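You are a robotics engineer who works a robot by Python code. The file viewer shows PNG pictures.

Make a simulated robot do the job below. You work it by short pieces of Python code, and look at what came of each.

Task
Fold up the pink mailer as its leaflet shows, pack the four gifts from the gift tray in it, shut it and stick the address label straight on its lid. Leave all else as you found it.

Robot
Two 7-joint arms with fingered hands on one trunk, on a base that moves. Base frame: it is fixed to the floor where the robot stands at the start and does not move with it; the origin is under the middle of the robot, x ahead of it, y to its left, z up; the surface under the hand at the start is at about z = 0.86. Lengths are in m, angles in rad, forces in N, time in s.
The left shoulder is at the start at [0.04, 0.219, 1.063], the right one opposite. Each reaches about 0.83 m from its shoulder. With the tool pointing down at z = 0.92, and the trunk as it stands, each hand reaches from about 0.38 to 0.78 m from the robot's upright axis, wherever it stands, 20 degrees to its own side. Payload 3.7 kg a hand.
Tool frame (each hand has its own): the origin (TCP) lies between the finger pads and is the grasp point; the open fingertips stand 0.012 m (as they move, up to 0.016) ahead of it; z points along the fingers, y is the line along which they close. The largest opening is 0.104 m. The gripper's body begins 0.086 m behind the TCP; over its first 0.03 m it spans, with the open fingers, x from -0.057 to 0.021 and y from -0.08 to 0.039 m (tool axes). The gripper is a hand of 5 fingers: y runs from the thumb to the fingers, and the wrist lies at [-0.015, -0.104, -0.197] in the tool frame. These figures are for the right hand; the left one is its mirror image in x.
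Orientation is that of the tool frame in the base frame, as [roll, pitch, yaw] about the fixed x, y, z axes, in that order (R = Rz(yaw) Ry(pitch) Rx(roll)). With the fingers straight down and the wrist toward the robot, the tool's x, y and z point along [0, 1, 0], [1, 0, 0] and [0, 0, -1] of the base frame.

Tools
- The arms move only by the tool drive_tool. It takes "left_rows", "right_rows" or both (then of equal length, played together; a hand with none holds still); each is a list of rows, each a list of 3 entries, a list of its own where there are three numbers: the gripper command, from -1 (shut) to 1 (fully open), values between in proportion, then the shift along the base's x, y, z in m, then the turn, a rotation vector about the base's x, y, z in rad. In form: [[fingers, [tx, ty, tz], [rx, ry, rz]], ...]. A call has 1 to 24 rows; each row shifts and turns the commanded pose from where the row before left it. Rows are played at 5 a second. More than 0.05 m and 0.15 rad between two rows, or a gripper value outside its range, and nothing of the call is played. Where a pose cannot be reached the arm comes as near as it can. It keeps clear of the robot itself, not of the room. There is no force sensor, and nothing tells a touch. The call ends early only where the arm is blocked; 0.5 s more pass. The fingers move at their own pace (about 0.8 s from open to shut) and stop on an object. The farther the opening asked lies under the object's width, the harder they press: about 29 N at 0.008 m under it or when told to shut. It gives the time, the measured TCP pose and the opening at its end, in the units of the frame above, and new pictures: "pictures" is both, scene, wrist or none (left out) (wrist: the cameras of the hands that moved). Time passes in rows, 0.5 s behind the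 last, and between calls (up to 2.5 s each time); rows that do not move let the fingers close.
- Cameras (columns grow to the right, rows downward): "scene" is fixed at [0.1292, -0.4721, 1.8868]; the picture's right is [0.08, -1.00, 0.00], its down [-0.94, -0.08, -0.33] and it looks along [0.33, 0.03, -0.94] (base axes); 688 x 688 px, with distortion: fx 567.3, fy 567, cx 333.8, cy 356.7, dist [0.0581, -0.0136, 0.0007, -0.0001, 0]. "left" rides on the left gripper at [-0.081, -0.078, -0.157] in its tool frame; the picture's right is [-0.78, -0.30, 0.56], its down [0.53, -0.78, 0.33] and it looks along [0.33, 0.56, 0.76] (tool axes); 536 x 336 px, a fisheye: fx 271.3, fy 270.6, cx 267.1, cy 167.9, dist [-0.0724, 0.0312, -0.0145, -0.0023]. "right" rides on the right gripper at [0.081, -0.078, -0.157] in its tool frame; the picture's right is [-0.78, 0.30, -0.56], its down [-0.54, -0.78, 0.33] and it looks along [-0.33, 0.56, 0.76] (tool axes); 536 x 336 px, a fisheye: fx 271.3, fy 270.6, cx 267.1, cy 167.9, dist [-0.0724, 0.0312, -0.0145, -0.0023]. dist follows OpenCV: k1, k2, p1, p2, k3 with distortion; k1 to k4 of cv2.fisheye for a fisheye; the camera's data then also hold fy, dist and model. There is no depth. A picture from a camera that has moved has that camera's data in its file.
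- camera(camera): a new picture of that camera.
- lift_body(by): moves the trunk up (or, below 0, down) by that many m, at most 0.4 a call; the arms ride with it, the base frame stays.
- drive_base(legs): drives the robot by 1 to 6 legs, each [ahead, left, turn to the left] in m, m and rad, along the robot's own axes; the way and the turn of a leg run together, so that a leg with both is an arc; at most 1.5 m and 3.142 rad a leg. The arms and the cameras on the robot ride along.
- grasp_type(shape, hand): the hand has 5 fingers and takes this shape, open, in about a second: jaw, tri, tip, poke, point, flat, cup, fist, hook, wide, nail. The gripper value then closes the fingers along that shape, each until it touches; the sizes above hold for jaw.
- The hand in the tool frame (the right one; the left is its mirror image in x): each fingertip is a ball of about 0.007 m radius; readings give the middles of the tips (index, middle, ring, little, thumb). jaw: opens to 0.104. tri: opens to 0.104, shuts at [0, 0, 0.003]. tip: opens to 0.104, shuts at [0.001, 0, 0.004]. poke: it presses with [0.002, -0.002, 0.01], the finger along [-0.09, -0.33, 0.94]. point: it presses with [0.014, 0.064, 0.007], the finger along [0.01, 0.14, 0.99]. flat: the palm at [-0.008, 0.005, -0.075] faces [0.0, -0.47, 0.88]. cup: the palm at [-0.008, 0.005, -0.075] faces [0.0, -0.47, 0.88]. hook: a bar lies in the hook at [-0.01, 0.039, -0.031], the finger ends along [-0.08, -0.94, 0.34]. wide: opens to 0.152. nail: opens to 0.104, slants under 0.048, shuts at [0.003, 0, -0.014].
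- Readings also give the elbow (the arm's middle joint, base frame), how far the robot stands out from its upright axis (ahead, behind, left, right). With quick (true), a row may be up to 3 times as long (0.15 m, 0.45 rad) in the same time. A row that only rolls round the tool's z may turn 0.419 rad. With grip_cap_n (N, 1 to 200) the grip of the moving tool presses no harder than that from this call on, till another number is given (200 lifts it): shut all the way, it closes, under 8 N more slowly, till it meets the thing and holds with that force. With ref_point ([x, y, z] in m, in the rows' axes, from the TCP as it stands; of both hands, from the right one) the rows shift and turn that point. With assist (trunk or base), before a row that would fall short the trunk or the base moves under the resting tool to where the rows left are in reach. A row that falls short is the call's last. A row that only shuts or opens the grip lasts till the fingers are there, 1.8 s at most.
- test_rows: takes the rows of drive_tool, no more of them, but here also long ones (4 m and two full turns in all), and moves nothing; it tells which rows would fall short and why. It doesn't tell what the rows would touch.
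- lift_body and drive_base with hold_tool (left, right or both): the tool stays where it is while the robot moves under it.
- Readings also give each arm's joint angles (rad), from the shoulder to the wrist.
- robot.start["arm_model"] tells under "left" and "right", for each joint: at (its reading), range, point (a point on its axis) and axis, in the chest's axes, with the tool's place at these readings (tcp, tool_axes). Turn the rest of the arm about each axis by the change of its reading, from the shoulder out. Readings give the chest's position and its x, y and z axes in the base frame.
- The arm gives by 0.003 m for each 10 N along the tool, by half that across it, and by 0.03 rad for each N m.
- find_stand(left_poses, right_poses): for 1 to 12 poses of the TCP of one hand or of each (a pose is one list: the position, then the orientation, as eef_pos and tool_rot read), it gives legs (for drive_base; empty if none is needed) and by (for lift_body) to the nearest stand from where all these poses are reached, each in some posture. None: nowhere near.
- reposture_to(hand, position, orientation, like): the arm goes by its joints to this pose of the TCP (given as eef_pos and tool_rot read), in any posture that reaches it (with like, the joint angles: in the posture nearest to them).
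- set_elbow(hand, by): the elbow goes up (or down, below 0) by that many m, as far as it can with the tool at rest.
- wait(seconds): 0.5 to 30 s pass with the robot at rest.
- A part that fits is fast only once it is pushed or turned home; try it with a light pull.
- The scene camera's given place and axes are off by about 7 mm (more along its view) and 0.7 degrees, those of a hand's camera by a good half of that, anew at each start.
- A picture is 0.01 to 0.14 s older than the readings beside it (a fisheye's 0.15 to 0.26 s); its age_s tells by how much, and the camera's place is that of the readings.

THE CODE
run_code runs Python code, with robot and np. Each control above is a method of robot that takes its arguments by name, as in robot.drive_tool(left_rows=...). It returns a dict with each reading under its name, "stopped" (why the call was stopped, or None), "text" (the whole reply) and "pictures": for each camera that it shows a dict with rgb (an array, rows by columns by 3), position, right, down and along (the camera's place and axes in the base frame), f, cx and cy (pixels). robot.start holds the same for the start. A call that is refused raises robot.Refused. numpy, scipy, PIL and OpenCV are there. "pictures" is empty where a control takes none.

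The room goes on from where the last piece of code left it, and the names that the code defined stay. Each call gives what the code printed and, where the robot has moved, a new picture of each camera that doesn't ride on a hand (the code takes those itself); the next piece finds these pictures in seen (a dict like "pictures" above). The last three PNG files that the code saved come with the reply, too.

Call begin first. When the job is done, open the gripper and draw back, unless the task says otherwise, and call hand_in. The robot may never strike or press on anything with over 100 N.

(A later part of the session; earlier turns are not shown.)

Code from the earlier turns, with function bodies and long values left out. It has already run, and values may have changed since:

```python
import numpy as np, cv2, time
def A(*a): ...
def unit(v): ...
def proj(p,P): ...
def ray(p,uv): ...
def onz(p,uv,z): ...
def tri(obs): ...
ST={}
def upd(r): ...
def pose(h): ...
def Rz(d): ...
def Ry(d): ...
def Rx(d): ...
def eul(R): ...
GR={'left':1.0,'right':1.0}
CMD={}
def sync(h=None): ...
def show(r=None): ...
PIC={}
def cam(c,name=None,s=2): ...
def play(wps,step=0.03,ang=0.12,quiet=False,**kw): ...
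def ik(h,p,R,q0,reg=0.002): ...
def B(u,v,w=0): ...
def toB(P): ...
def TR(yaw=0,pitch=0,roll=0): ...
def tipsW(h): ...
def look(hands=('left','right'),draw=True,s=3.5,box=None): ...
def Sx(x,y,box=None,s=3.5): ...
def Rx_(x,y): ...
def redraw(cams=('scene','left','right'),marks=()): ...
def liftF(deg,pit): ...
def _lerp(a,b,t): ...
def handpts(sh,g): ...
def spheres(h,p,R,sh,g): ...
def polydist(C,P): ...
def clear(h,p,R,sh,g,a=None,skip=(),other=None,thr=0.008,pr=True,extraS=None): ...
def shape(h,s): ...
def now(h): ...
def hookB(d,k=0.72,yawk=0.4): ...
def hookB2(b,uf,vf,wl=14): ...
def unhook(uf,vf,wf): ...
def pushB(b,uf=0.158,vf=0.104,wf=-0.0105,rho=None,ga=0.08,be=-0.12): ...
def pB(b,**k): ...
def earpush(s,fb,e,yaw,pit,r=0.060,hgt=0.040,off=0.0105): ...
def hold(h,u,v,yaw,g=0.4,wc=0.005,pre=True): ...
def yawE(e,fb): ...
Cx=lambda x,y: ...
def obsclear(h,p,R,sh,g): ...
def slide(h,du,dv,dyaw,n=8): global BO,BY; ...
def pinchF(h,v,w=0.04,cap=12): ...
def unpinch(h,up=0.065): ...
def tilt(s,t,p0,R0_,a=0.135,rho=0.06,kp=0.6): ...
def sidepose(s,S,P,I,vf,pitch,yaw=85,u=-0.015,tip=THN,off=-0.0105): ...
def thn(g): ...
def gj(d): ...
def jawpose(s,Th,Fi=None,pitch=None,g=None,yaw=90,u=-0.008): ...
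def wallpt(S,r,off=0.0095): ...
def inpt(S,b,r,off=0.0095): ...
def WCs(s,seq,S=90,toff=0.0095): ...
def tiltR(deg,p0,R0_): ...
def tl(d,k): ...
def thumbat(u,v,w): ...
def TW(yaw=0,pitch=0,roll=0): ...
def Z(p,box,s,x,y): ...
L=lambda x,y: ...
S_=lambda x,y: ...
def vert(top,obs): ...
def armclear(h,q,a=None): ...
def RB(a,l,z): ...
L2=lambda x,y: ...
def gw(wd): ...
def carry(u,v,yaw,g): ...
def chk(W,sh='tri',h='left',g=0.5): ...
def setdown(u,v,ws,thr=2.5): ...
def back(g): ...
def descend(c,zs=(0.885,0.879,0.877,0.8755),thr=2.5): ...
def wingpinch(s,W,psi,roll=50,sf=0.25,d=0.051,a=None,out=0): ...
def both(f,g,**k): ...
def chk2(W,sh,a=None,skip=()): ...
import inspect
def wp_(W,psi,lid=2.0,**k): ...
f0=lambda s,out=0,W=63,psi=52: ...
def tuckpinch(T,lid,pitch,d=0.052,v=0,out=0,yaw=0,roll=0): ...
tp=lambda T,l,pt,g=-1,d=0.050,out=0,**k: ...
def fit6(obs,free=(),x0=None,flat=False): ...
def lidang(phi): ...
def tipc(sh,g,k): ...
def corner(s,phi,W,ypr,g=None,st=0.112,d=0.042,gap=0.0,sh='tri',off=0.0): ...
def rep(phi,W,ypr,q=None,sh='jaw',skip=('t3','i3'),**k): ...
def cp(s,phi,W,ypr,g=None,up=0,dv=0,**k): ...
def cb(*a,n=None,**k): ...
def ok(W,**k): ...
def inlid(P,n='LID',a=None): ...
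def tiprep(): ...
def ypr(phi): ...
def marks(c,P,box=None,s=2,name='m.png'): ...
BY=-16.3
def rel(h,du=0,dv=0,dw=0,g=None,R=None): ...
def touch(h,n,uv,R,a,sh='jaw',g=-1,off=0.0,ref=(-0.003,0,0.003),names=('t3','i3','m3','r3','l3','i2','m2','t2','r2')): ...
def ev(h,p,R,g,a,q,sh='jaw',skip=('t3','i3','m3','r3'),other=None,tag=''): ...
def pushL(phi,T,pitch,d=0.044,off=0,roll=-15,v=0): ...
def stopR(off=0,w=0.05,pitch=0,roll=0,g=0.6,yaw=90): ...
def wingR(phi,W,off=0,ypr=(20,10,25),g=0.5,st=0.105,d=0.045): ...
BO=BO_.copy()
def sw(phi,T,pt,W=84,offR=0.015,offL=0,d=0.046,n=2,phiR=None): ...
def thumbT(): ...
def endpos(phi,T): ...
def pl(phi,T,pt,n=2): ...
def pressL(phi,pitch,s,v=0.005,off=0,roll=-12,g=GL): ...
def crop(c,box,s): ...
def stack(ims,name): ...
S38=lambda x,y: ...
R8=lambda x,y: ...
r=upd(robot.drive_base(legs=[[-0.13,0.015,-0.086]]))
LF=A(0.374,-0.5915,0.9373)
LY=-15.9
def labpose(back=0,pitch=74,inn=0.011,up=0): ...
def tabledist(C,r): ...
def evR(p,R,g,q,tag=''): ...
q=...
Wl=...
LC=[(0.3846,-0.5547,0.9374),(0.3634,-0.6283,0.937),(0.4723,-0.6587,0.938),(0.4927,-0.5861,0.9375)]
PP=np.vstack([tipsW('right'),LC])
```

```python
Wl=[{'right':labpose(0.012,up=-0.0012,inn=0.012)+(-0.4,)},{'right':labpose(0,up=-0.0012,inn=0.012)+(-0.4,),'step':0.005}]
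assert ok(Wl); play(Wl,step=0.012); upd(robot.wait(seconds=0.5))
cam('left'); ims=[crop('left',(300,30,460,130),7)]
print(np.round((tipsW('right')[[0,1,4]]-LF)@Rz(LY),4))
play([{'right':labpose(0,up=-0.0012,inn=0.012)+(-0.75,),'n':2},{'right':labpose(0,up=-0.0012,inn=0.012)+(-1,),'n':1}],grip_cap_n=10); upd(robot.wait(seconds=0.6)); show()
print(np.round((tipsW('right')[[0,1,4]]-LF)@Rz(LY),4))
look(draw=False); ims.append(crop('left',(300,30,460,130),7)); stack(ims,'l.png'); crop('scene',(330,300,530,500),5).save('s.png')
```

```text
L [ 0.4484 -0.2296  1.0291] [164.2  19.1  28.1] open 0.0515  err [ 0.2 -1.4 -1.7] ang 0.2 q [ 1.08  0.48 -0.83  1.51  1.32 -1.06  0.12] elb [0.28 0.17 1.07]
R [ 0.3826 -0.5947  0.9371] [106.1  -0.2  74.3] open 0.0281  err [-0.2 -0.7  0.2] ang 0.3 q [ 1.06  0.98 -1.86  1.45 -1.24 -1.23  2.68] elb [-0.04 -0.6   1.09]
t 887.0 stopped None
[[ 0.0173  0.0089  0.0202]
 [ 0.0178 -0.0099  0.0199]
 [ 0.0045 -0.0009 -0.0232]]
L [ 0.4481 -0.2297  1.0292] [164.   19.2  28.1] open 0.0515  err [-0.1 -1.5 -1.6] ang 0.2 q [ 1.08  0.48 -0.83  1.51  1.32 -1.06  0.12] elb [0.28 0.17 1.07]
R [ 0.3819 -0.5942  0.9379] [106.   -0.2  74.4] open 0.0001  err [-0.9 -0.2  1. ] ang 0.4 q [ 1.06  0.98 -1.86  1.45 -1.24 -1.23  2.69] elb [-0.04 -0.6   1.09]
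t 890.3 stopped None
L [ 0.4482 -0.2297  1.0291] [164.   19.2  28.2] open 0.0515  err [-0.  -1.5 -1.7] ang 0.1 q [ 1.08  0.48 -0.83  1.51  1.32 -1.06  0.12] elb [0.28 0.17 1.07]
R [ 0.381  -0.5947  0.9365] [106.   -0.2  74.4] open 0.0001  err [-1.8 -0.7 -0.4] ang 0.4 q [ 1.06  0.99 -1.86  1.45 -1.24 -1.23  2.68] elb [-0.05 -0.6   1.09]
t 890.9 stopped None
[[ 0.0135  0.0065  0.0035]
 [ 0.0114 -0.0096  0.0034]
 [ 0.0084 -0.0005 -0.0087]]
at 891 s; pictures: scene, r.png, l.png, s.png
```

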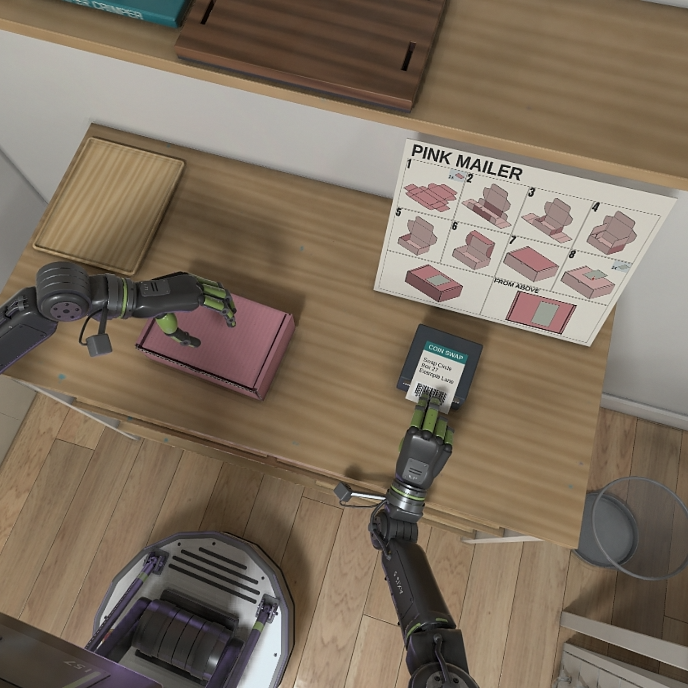

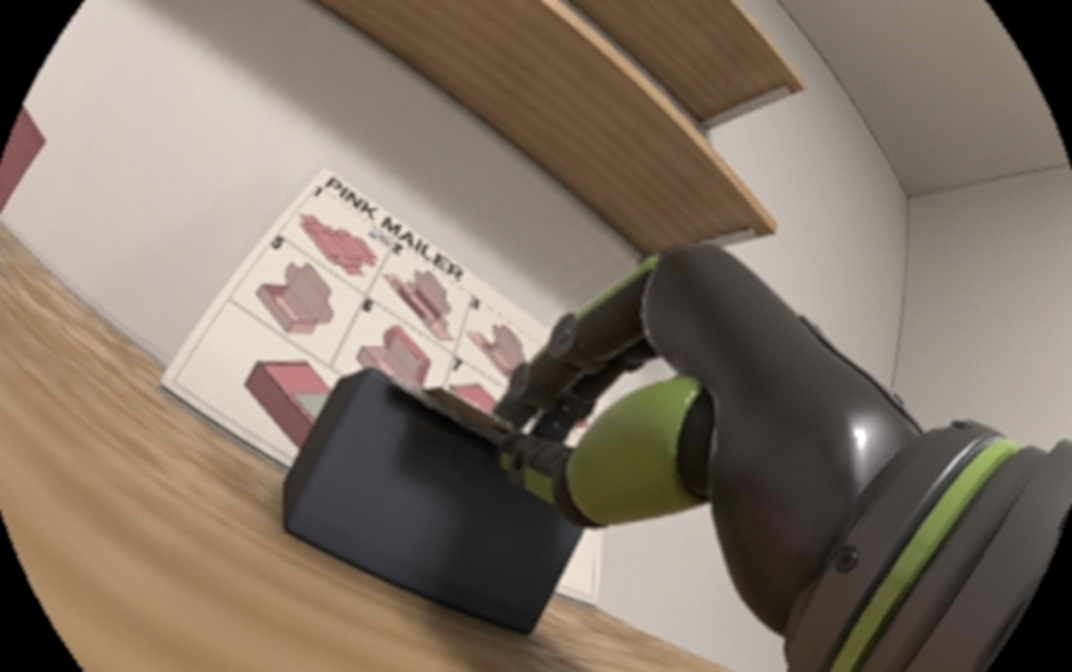

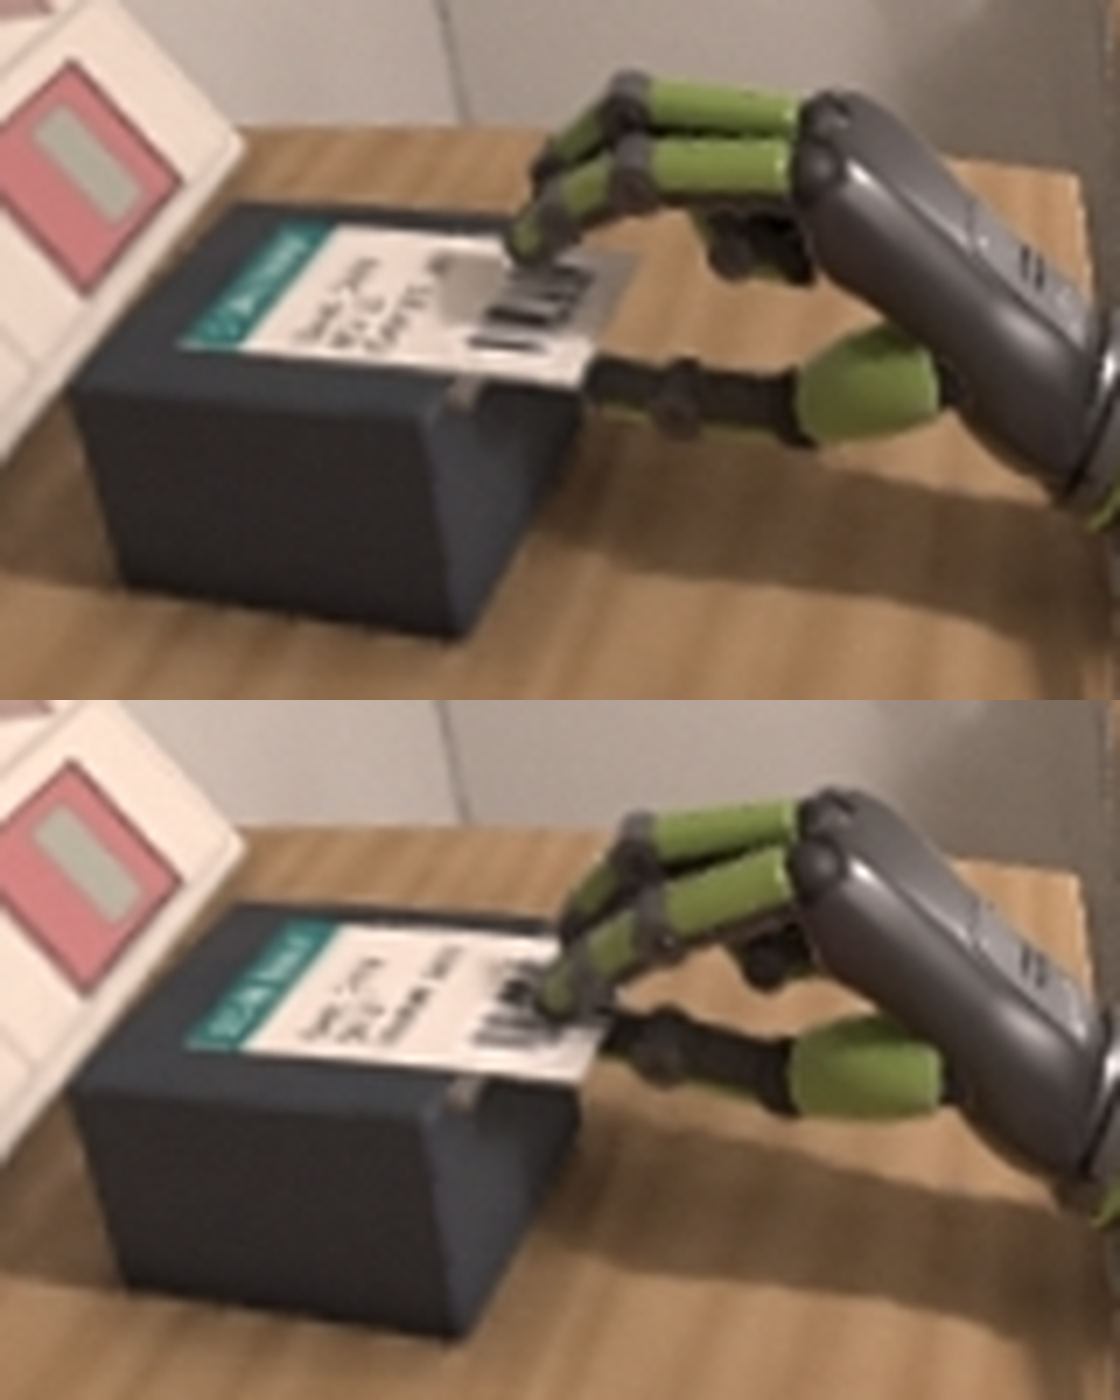

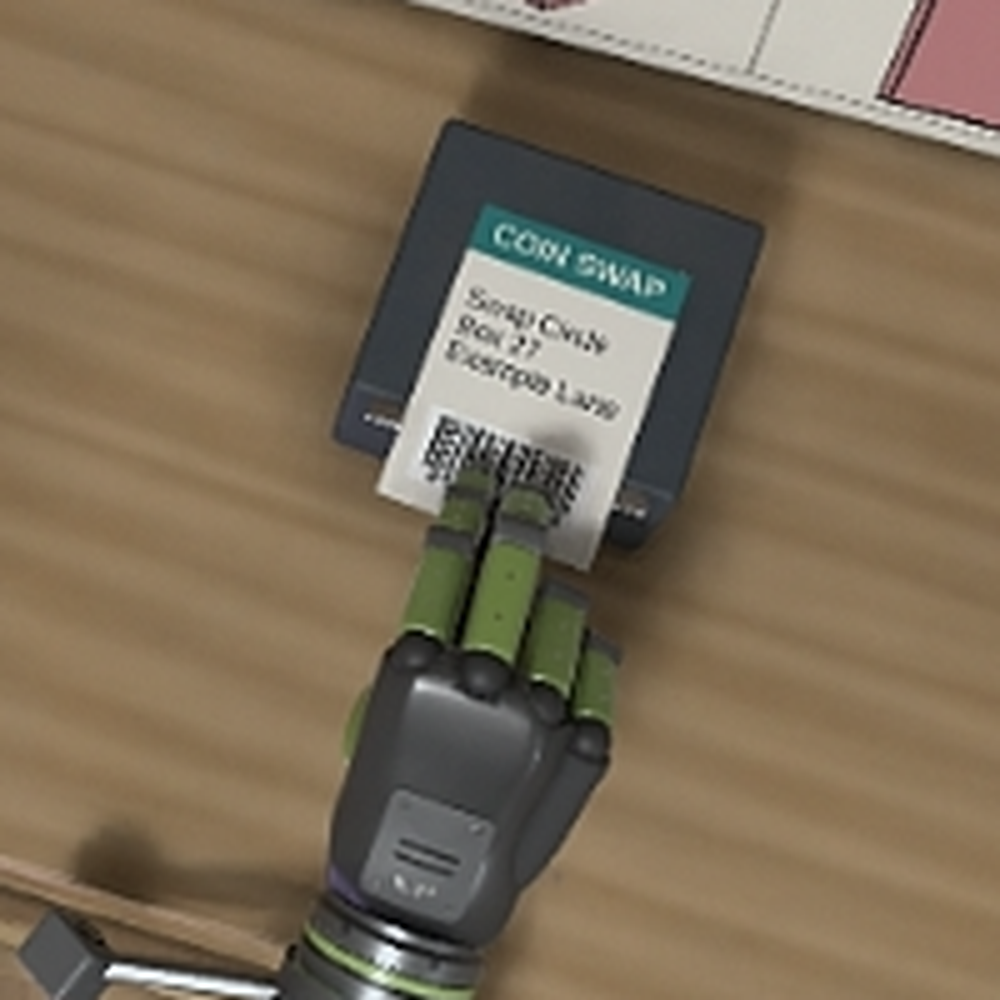

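```python
Wl=[{'right':labpose(0.001,up=0.006,inn=0.012)+(-1,),'n':3},{'right':labpose(0.004,up=0.025,inn=0.012)+(-1,),'n':4}]
assert ok(Wl); play(Wl,step=0.005); upd(robot.wait(seconds=0.6))
print(np.round((tipsW('right')[[0,1,4]]-LF)@Rz(LY),4))
look(draw=False); crop('left',(300,20,460,130),7).save('l.png'); crop('scene',(330,300,530,500),5).save('s.png')
```

```text
L [ 0.4481 -0.2297  1.0292] [164.   19.2  28.1] open 0.0515  err [-0.1 -1.5 -1.6] ang 0.2 q [ 1.09  0.48 -0.83  1.51  1.33 -1.06  0.12] elb [0.28 0.17 1.07]
R [ 0.3771 -0.5933  0.9625] [106.1  -0.2  74.3] open 0.0002  err [-1.8 -0.4 -0.6] ang 0.3 q [ 1.13  1.05 -1.88  1.55 -1.21 -1.2   2.64] elb [-0.06 -0.61  1.11]
t 892.7 stopped None
[[ 0.0094  0.0065  0.0294]
 [ 0.0073 -0.0095  0.0293]
 [ 0.0036 -0.0014  0.0188]]
at 893 s; pictures: scene, r.png, l.png, s.png
```

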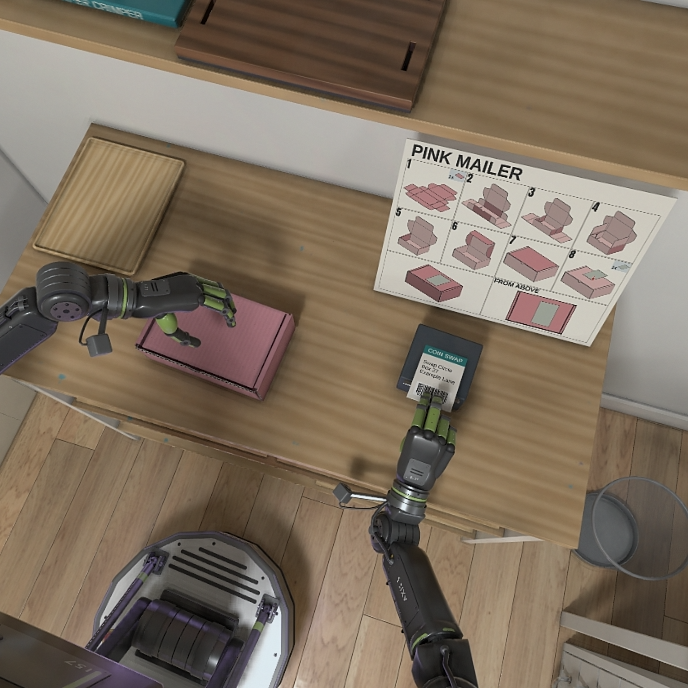

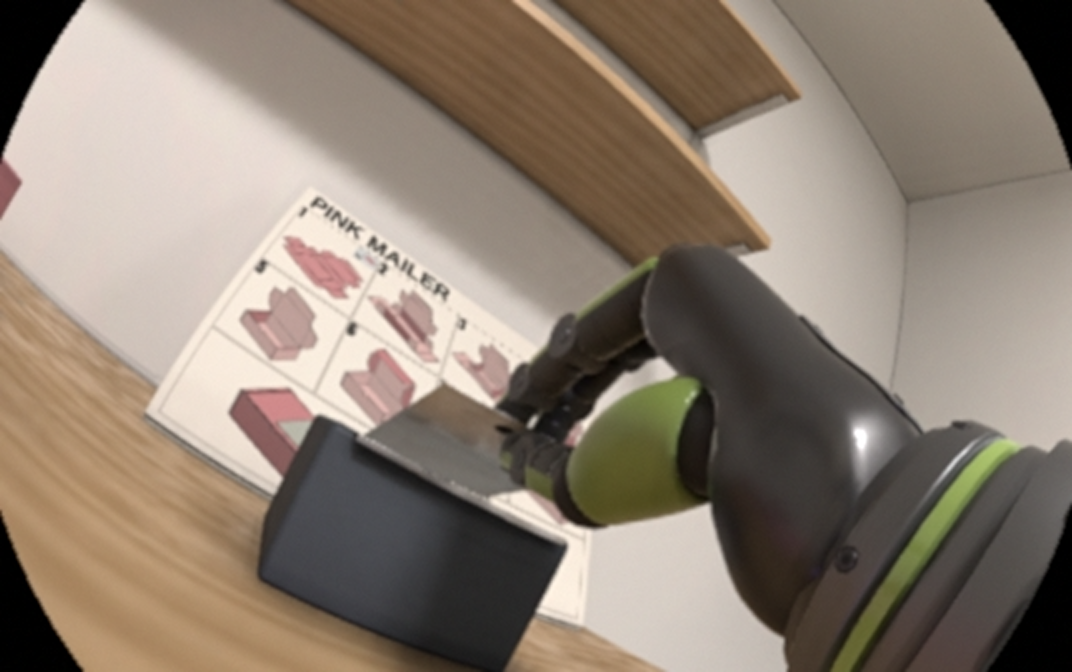

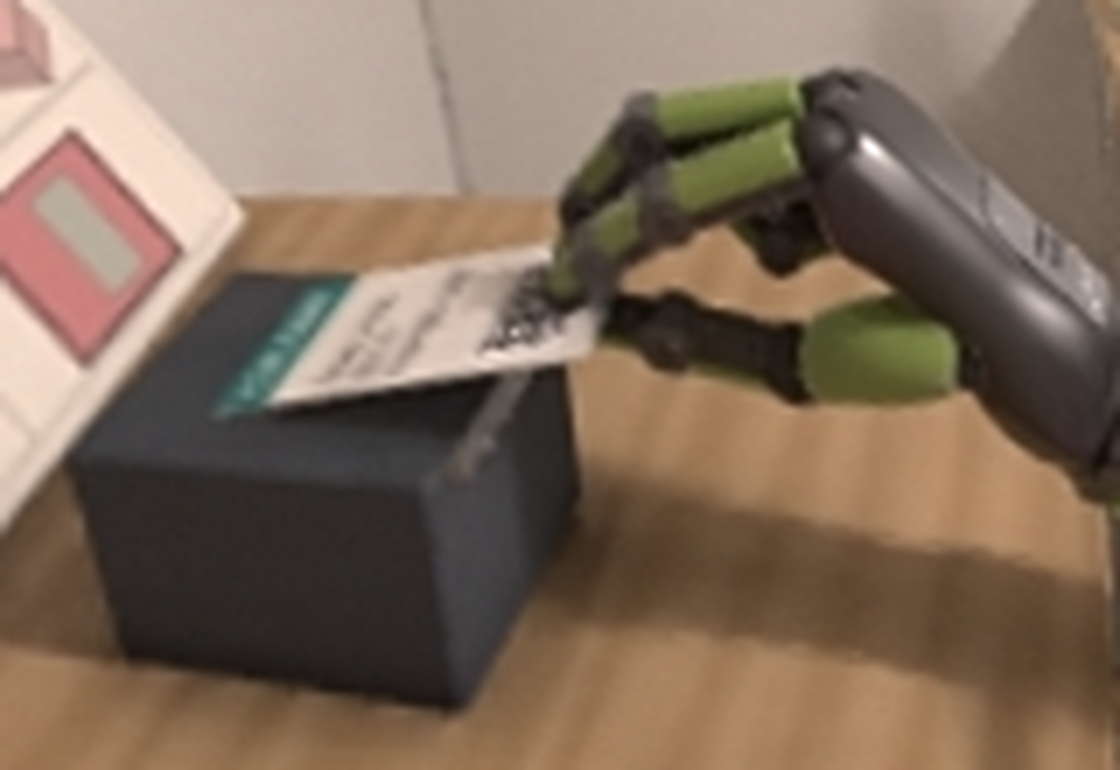

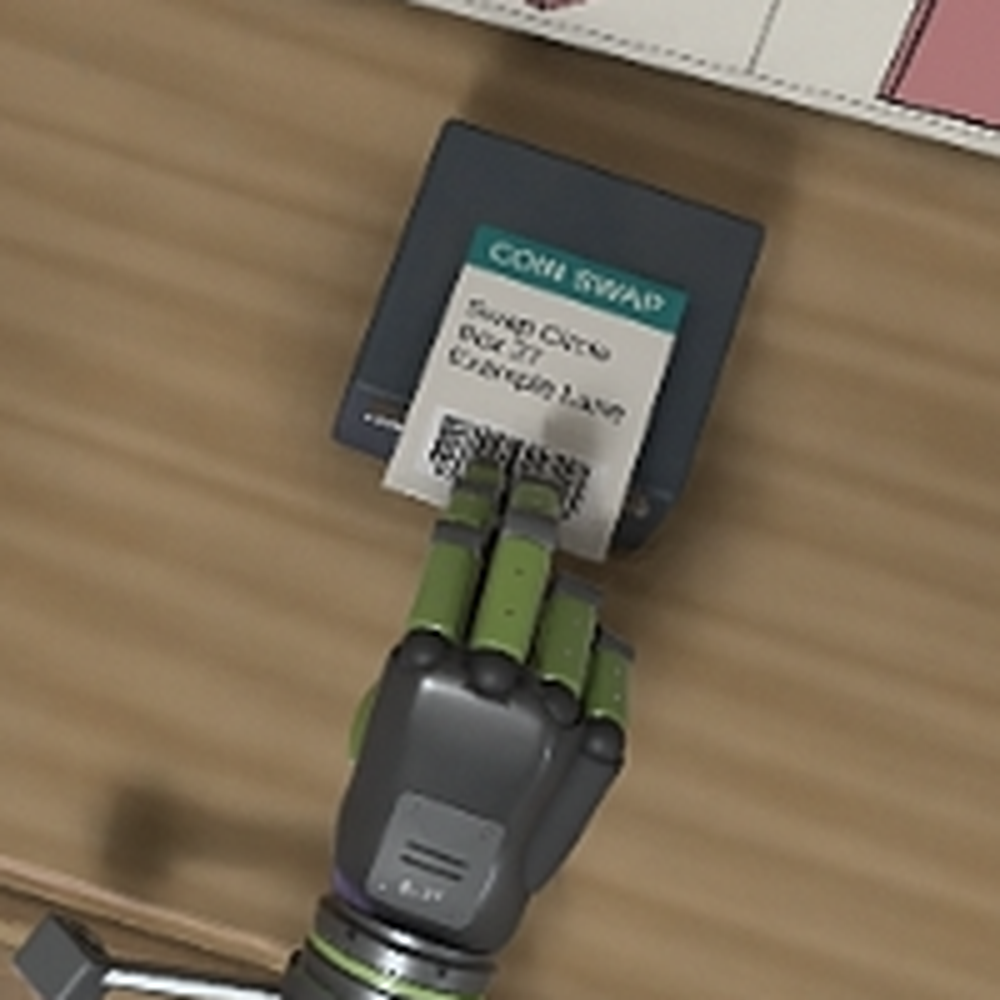

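```python
Wl=[{'right':labpose(0.007,up=0.045,inn=0.012,pitch=77)+(-1,),'n':4},{'right':labpose(0.008,up=0.068,inn=0.012,pitch=80)+(-1,),'n':4}]
assert ok(Wl); play(Wl,step=0.006); upd(robot.wait(seconds=1.0))
print(np.round((tipsW('right')[[0,1,4]]-LF)@Rz(LY),4))
look(draw=False); crop('left',(300,10,460,120),7).save('l.png'); crop('scene',(330,300,530,500),5).save('s.png')
```

```text
L [ 0.4482 -0.2297  1.0292] [164.   19.2  28.1] open 0.0515  err [-0.  -1.5 -1.6] ang 0.2 q [ 1.09  0.48 -0.83  1.51  1.33 -1.06  0.12] elb [0.28 0.17 1.07]
R [ 0.3736 -0.5936  1.0075] [100.3  -0.1  73.9] open 0.0  err [-1.4 -1.8  1.7] ang 0.4 q [ 1.14  1.08 -1.83  1.61 -1.24 -1.24  2.61] elb [-0.06 -0.61  1.11]
t 895.2 stopped None
[[ 0.0056  0.0054  0.0746]
 [ 0.0048 -0.0112  0.0746]
 [ 0.0008 -0.0025  0.0636]]
at 896 s; pictures: scene, r.png, l.png, s.png
```

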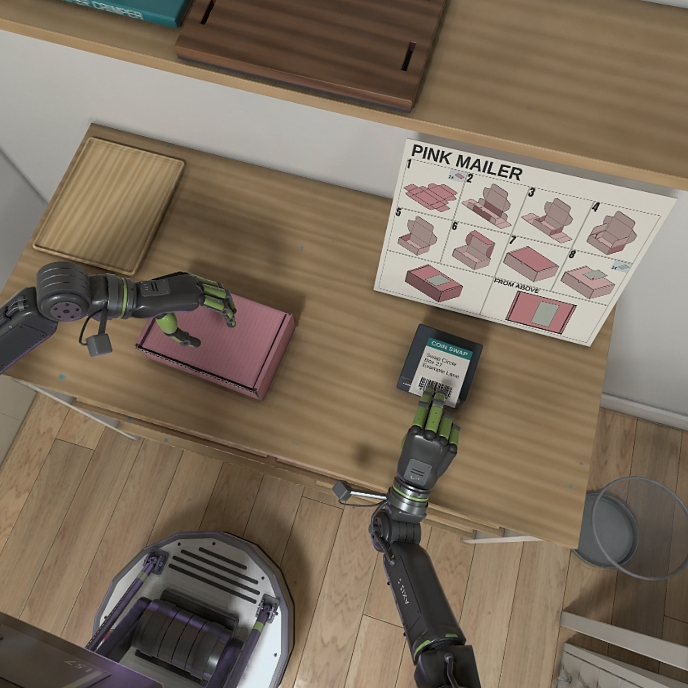

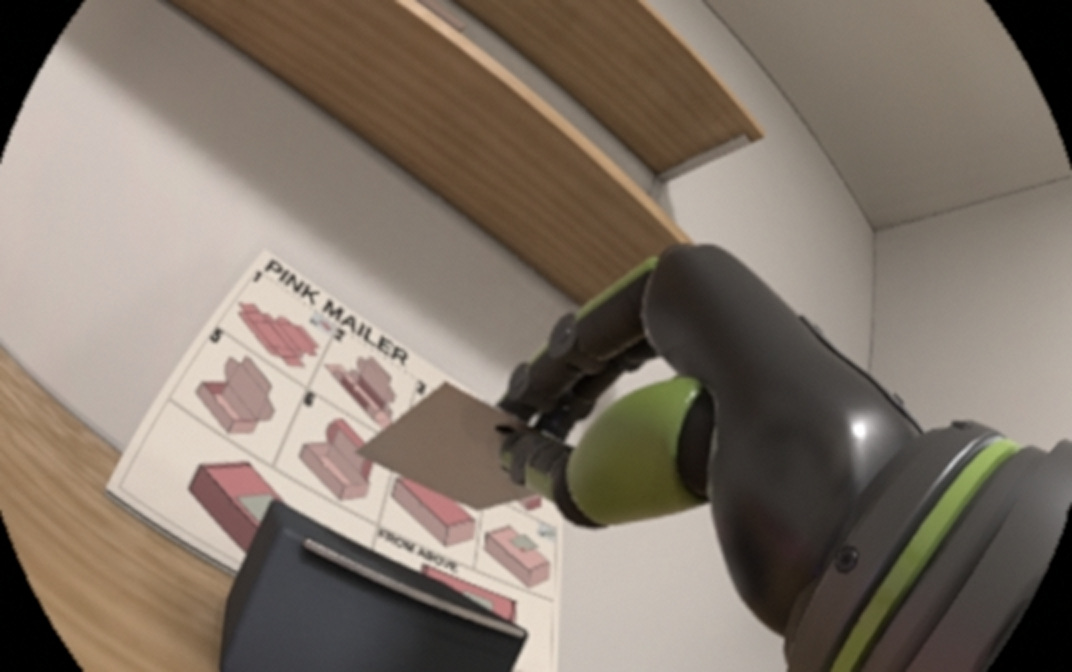

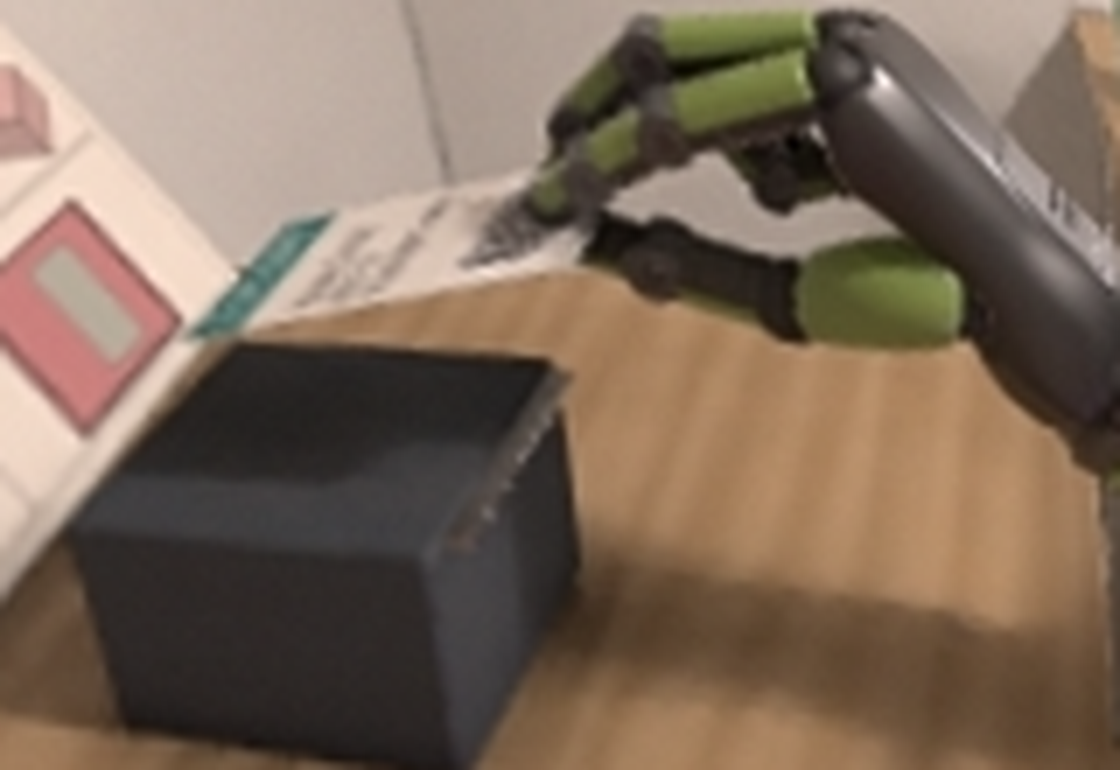

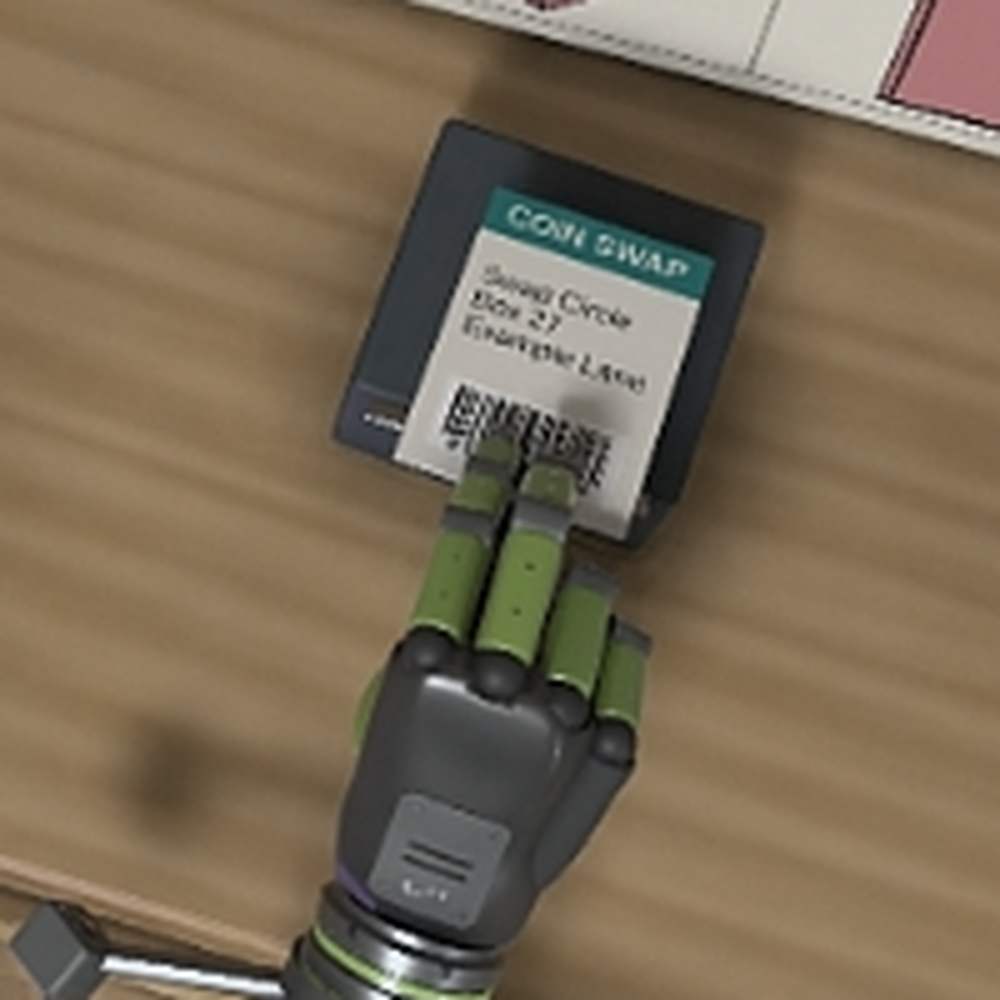

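```python
from scipy.optimize import least_squares
LAB=dict(TL=A(0.0565,0.038,0),TR=A(0.0565,-0.038,0),BL=A(-0.0565,0.038,0),BR=A(-0.0565,-0.038,0))
def fitlab(obs,c0,yaw0,tilt0=15):
    mk=lambda x:(x[:3],Rz(x[3])@Ry(x[4])@Rx(x[5]))
    def f(x):
        c,R=mk(x); r=[]
        for (p,uv),n in obs:
            d=ray(p,uv)[0]; e=c+R@LAB[n]-p['position']; r+=list((e-d*(e@d))*1000)
        return np.array(r)
    s=least_squares(f,np.r_[c0,yaw0,tilt0,0],x_scale=[.01,.01,.01,1,1,1],loss='soft_l1')
    print('label',np.round(s.x[:3],4),'yaw,tilt,roll',np.round(s.x[3:],2),'res',np.round(np.linalg.norm(s.fun.reshape(-1,3),axis=1),1)); return mk(s.x)
def CP(c,box,s): return lambda x,y:(PIC[c],A((x+0.5)/s-0.5+box[0],(y+0.5)/s-0.5+box[1]))
S5=CP('scene',(330,300),5); L7=CP('left',(300,10),7)
obs=[(S5(494,188),'TL'),(S5(714,257),'TR'),(S5(394,459),'BL'),(S5(627,538),'BR'),(Rx_(444,381),'BL'),(Rx_(360,451),'TL'),(Rx_(474,509),'TR'),(L7(188,336),'TL'),(L7(332,212),'TR'),(L7(577,266),'BL')]
cL,RL=fitlab(obs,A(0.42,-0.607,0.99),-16)
pT,RT=pose('right'); cT=RT.T@(cL-pT); RLT=RT.T@RL
print('label centre in tool',np.round(cT,4),'tips in label',np.round((tipsW('right')[[0,1,4]]-cL)@RL,4))
ZL=0.0755
def laypose(up,tilt=13,du=0,dv=0,dyaw=0):
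    R=Rz(BY+dyaw)@Ry(tilt); far=B(0.0565+du,-0.023+dv,ZL+up); c=far-R@A(0.0565,0,0)
    Rt=R@RLT.T; return c-Rt@cT,Rt
p,R=laypose(0); print(np.round(toB(p),4),np.round(eul(R),2) if callable(eul) else '')
q=np.array(ST['right_joint angles']); q=evR(*laypose(0.04),-1,q,'hover'); q=evR(*laypose(0),-1,q,'lay')
clear('right',p,R,'tri',-1,thr=0.03)
Lp=(B(0.045,0.03,0.17),TR(-35,0,-15),-1)
Wl=[{'left':(B(0.0,0.05,0.20),TR(-35,10,-18),0.0),'right':CMD['right'][:2]+(-1,)},{'left':Lp,'right':laypose(0.045,dv=-0.15)+(-1,)},{'left':Lp,'right':laypose(0.04)+(-1,)}]
print(ok(Wl)); chk2(Wl,'tri')
```

```text
label [ 0.4189 -0.6064  0.9961] yaw,tilt,roll [-16.95  13.29  -3.15] res [ 0.8  1.4  0.7  1.1  0.4  4.8  0.5  1.  12.8  1.9]
label centre in tool [ 0.0004 -0.0024  0.0484] tips in label [[-0.0444  0.0063  0.0062]
 [-0.0448 -0.0103  0.0051]
 [-0.0463 -0.0011 -0.0061]]
[-0.0458 -0.024   0.0989] [ 1.74 -0.06  1.29]
hover err 0.000 [ 0.99  0.21 -1.73  1.56 -1.06 -1.62  1.89] elb [ 0.11 -0.42  1.01] table 64 wrist
lay err 0.000 [ 0.93  0.17 -1.76  1.44 -1.1  -1.63  1.98] elb [ 0.1  -0.41  1.  ] table 37 flange
   [(6.5, 't2', 'F'), (8.2, 't2', 'LID'), (8.2, 't2', 'T'), (9.1, 't1', 'F'), (10.3, 't3', 'LID'), (11.7, 't3', 'T'), (15.4, 't1', 'LID')]
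True
left hand (40, '', '') arm 187 err 0.0 elbow z 1.07 printer 314
right hand (40, '', '') arm 124 err 0.0 elbow z 1.02 printer 50
at 896 s; pictures: scene
```

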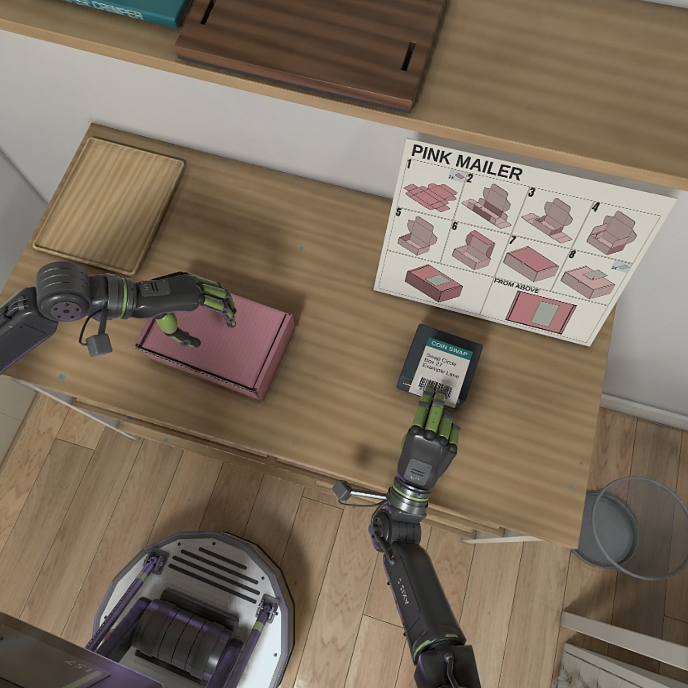

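```python
play([{'left':(B(0.03,0.05,0.19),TR(-35,10,-18),0.0)}],step=0.025)
shape('left','poke'); sync('left')
Lp=(B(0.05,0.04,0.15),TR(-35,10,-18),GR['left'])
Wl=[{'left':Lp,'right':laypose(0.045,dv=-0.15)+(-1,)},{'left':Lp,'right':laypose(0.025)+(-1,)}]
assert ok(Wl); play(Wl,step=0.012); upd(robot.wait(seconds=1.0))
def labmarks(extra=()):
    pT,RT=pose('right'); P=[pT+RT@(cT+RLT@LAB[k]) for k in LAB]+list(extra); return np.array(P)
look(draw=False)
box_c=[B(0.0795,0.121,0.075),B(0.0795,-0.121,0.075),B(-0.082,0.119,0.0716),B(-0.082,-0.119,0.0716)]
marks('scene',labmarks(box_c),(120,250,320,450),6,'s.png'); marks('left',labmarks(box_c),None,2.5,'l.png'); marks('right',labmarks(box_c),None,2.5,'r.png')
```

```text
L [ 0.5282 -0.1695  1.052 ] [169.7  17.5  35.6] open 0.0515  err [-0.1 -1.2  1.2] ang 0.3 q [ 1.23  0.49 -0.82  1.22  1.4  -1.18 -0.02] elb [0.29 0.16 1.11]
R [ 0.3735 -0.5936  1.0072] [100.3  -0.1  73.9] open 0.0  err [-1.5 -1.8  1.4] ang 0.4 q [ 1.14  1.08 -1.84  1.6  -1.25 -1.25  2.61] elb [-0.06 -0.61  1.12]
t 898.0 stopped None
L [ 0.5473 -0.1824  1.0089] [169.1  17.9  35.3] open 0.0  err [ 2.6  1.1 -1.9] ang 0.4 q [ 1.19  0.41 -0.82  1.08  1.39 -1.1  -0.14] elb [0.29 0.14 1.1 ]
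R [ 0.4347 -0.2172  0.9855] [100.   -3.3  73.7] open 0.0  err [-0.   0.8  0.8] ang 0.1 q [ 0.97  0.19 -1.75  1.52 -1.07 -1.64  1.92] elb [ 0.11 -0.42  1.01]
t 908.3 stopped None
at 909 s; pictures: scene, s.png, l.png, r.png
```

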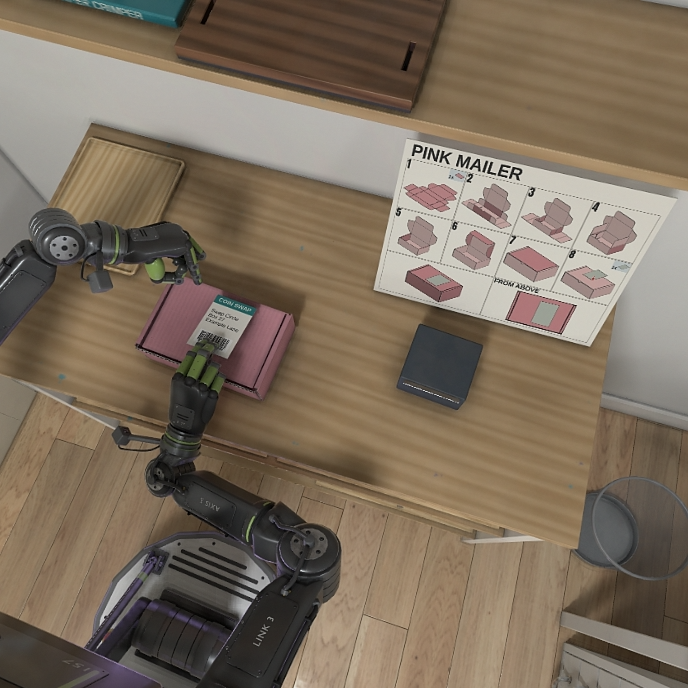

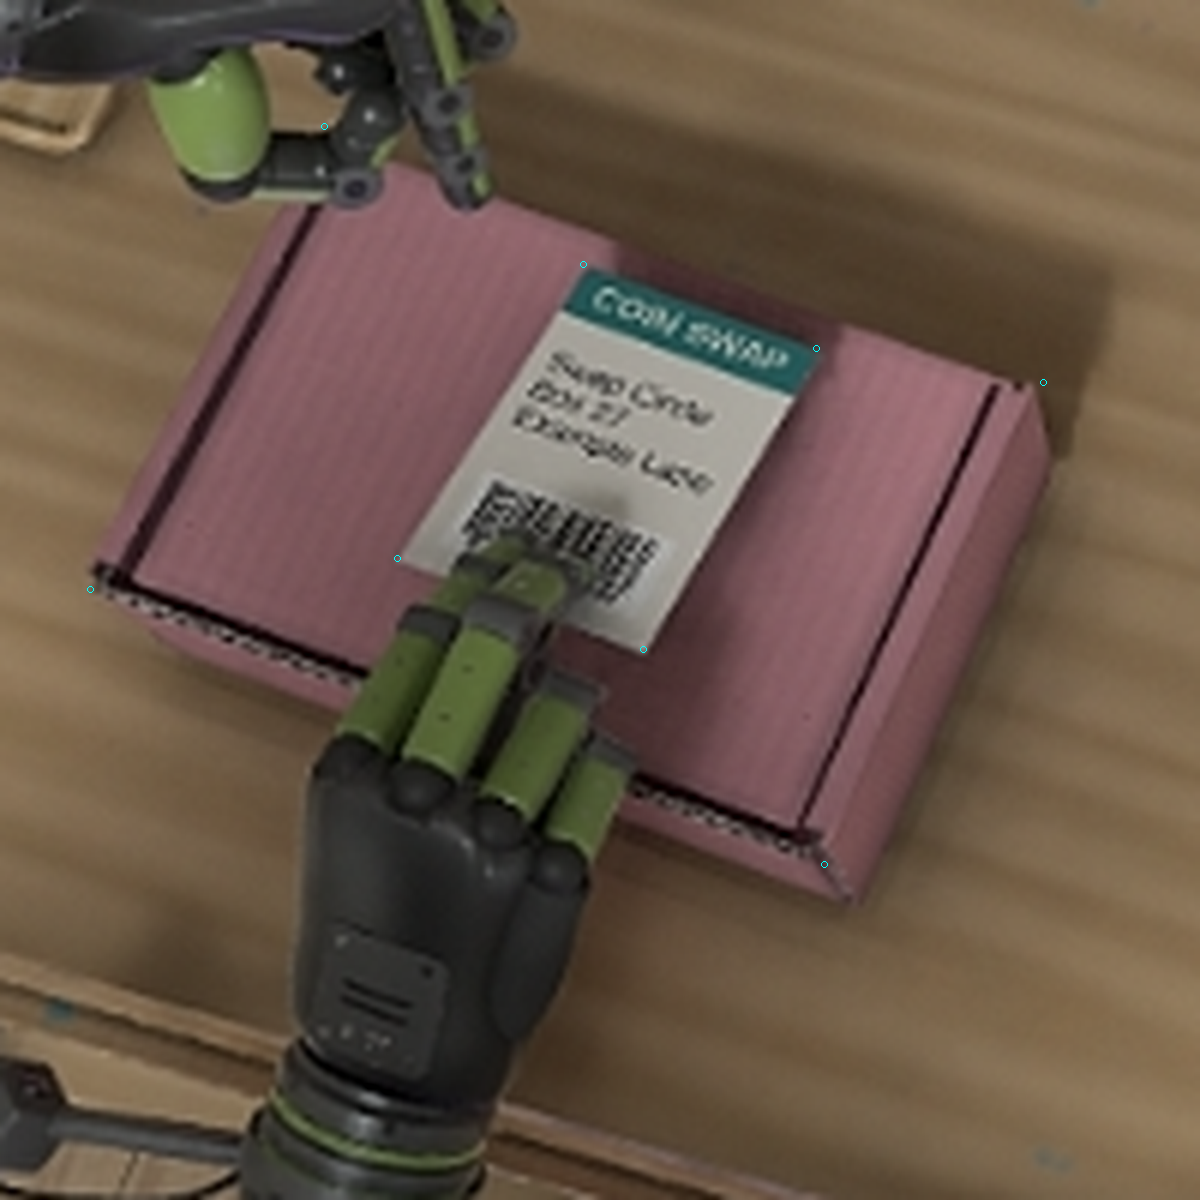

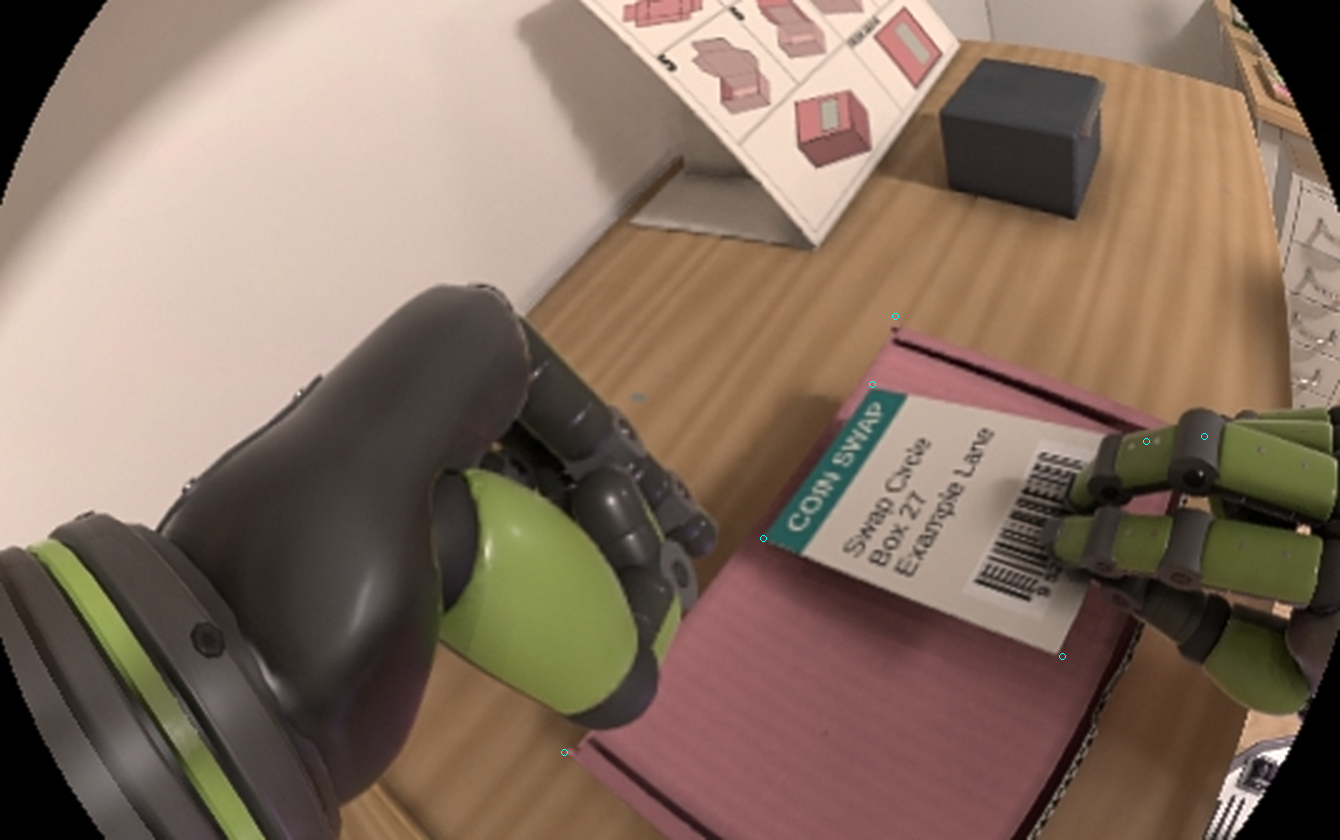

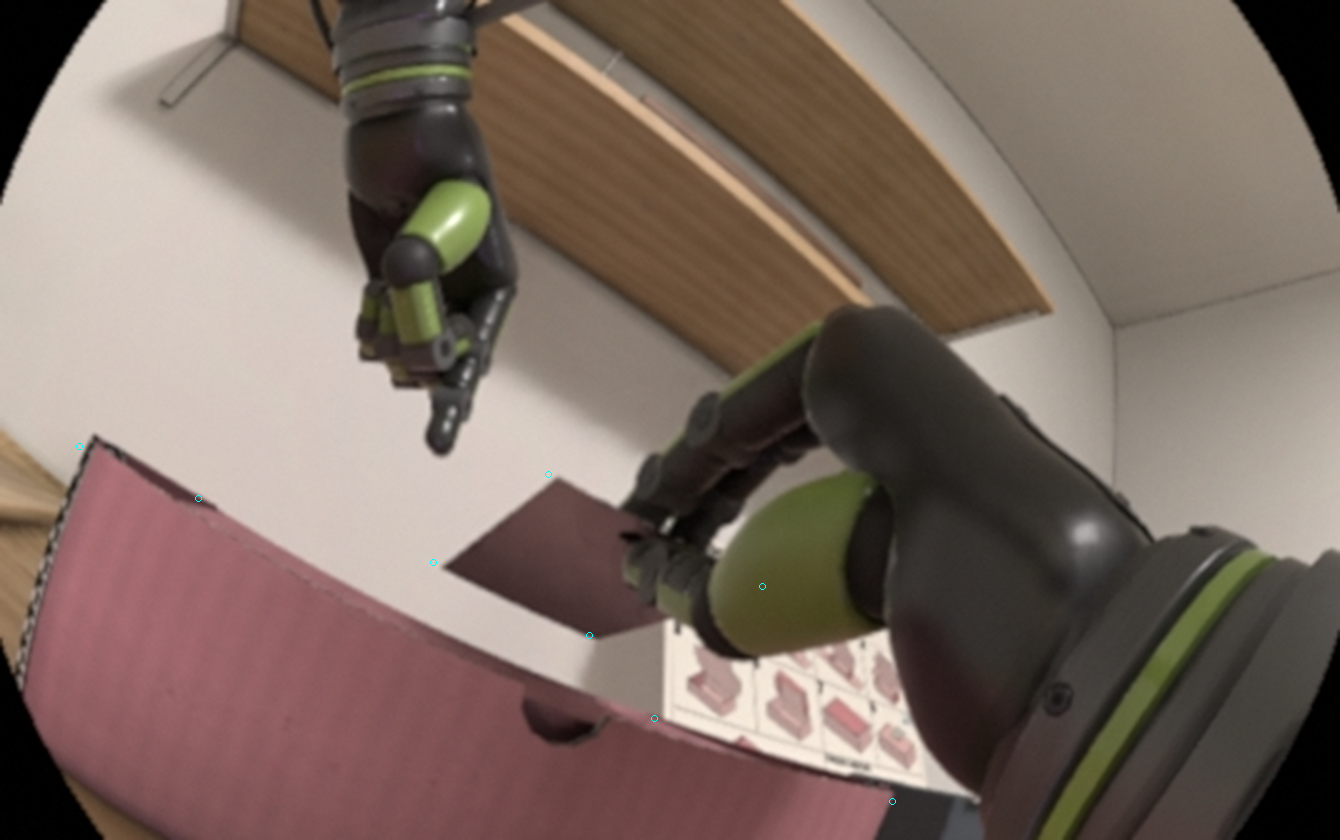

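```python
from scipy.ndimage import map_coordinates
def edgepts(p,P0,P1,feat,n=25,w=2.5,t0=0.1,t1=0.9,sign=0):
    # subpixel edge points near the projected 3D segment
    t=np.linspace(t0,t1,n)[:,None]; P=P0*(1-t)+P1*t; uv=proj(p,P); tg=proj(p,P+unit(P1-P0)*0.001)-uv; tg/=np.linalg.norm(tg,axis=1)[:,None]; nn=np.c_[tg[:,1],-tg[:,0]]
    ts=np.arange(-w,w+.01,0.25); out=[]
    for a,b in zip(uv,nn):
        pr=map_coordinates(feat,(a+ts[:,None]*b).T[::-1],order=1)
        if sign=='min':
            d=np.maximum((pr[:2].mean()+pr[-2:].mean())/2-pr,0)**2; out.append(a+b*(d@ts)/max(d.sum(),1e-9))
        else:
            d=np.diff(pr)**2; out.append(a+b*(d@((ts[1:]+ts[:-1])/2))/max(d.sum(),1e-9))
    return np.array(out)
S6=CP('scene',(120,250),6); L25=CP('left',(0,0),2.5); R25=CP('right',(0,0),2.5)
obs=[(S6(586,266),'TL'),(S6(819,349),'TR'),(S6(400,559),'BL'),(S6(643,652),'BR'),(L25(768,541),'TL'),(L25(873,390),'TR'),(L25(1059,652),'BL')]
pT,RT=pose('right'); cL,RL=fitlab(obs,pT+RT@cT,-16)
print('in box',np.round(toB(cL),4),'pred',np.round(toB(pT+RT@cT),4))
ps=PIC['scene']; g_=ps['rgb'].astype(float)
def lidframe(p,z=0.9362):
    lum=p['rgb'].astype(float).mean(2); out={}
    for nm,v in(('L',0.1075),('R',-0.1075)):
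        P0,P1=B(-0.065,v,z-BO[2]),B(0.045 if nm=='L' else 0.07,v,z-BO[2])
        for it in range(2):
            E=edgepts(p,P0,P1,lum,sign='min',w=4 if it==0 else 3); W=toB(onz(p,E,z)); c=np.polyfit(W[:,0],W[:,1],1)
            P0,P1=B(-0.065,np.polyval(c,-0.065),z-BO[2]),B(0.045 if nm=='L' else 0.07,np.polyval(c,0.045 if nm=='L' else 0.07),z-BO[2])
        print(nm,'gap line: v at u=0 %.4f yaw %.2f rms %.2f mm'%(c[1],np.degrees(c[0]),np.std(W[:,1]-np.polyval(c,W[:,0]))*1000)); out[nm]=c
    red=p['rgb'][...,2].astype(float)
    E=np.vstack([edgepts(p,B(0.078,0.06,z-BO[2]),B(0.078,0.025,z-BO[2]),red,w=3,n=10),edgepts(p,B(0.078,-0.062,z-BO[2]),B(0.078,-0.10,z-BO[2]),red,w=3,n=10)]); W=toB(onz(p,E,z)); c=np.polyfit(W[:,1],W[:,0],1); print('back edge u %.4f yaw %.2f'%(c[1],-np.degrees(c[0])))
    return out
lidframe(ps)
for nm,c in dict(BR=(992,386),FR=(799,826),FL=(135,582)).items(): print(nm,np.round(toB(onz(*S6(*c),0.936 if nm[0]=='B' else 0.934)),4))
for nm,c in dict(BR=(893,345),BL=(583,741)).items(): print('left cam',nm,np.round(toB(onz(*L25(*c),0.936)),4))
print('tri BR',np.round(toB(tri([S6(992,386),L25(893,345)])[0]),4))
```

```text
label [ 0.4806 -0.23    0.973 ] yaw,tilt,roll [-16.33  13.77   0.7 ] res [0.3 0.9 0.4 1.  1.3 0.5 1.1]
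in box [ 0.0016 -0.0226  0.1122] pred [ 0.0013 -0.0223  0.114 ]
L gap line: v at u=0 0.1110 yaw 0.52 rms 0.08 mm
R gap line: v at u=0 -0.1079 yaw 0.02 rms 0.09 mm
back edge u 0.0761 yaw -0.10
BR [[ 0.0729 -0.1068  0.0752]]
FR [[-0.0742 -0.1078  0.0732]]
FL [[-0.0756  0.1071  0.0732]]
left cam BR [[ 0.0723 -0.1036  0.0752]]
left cam BL [[0.0765 0.1125 0.0752]]
tri BR [ 0.0739 -0.1061  0.0722]
at 909 s; pictures: none, as the robot has not moved
```

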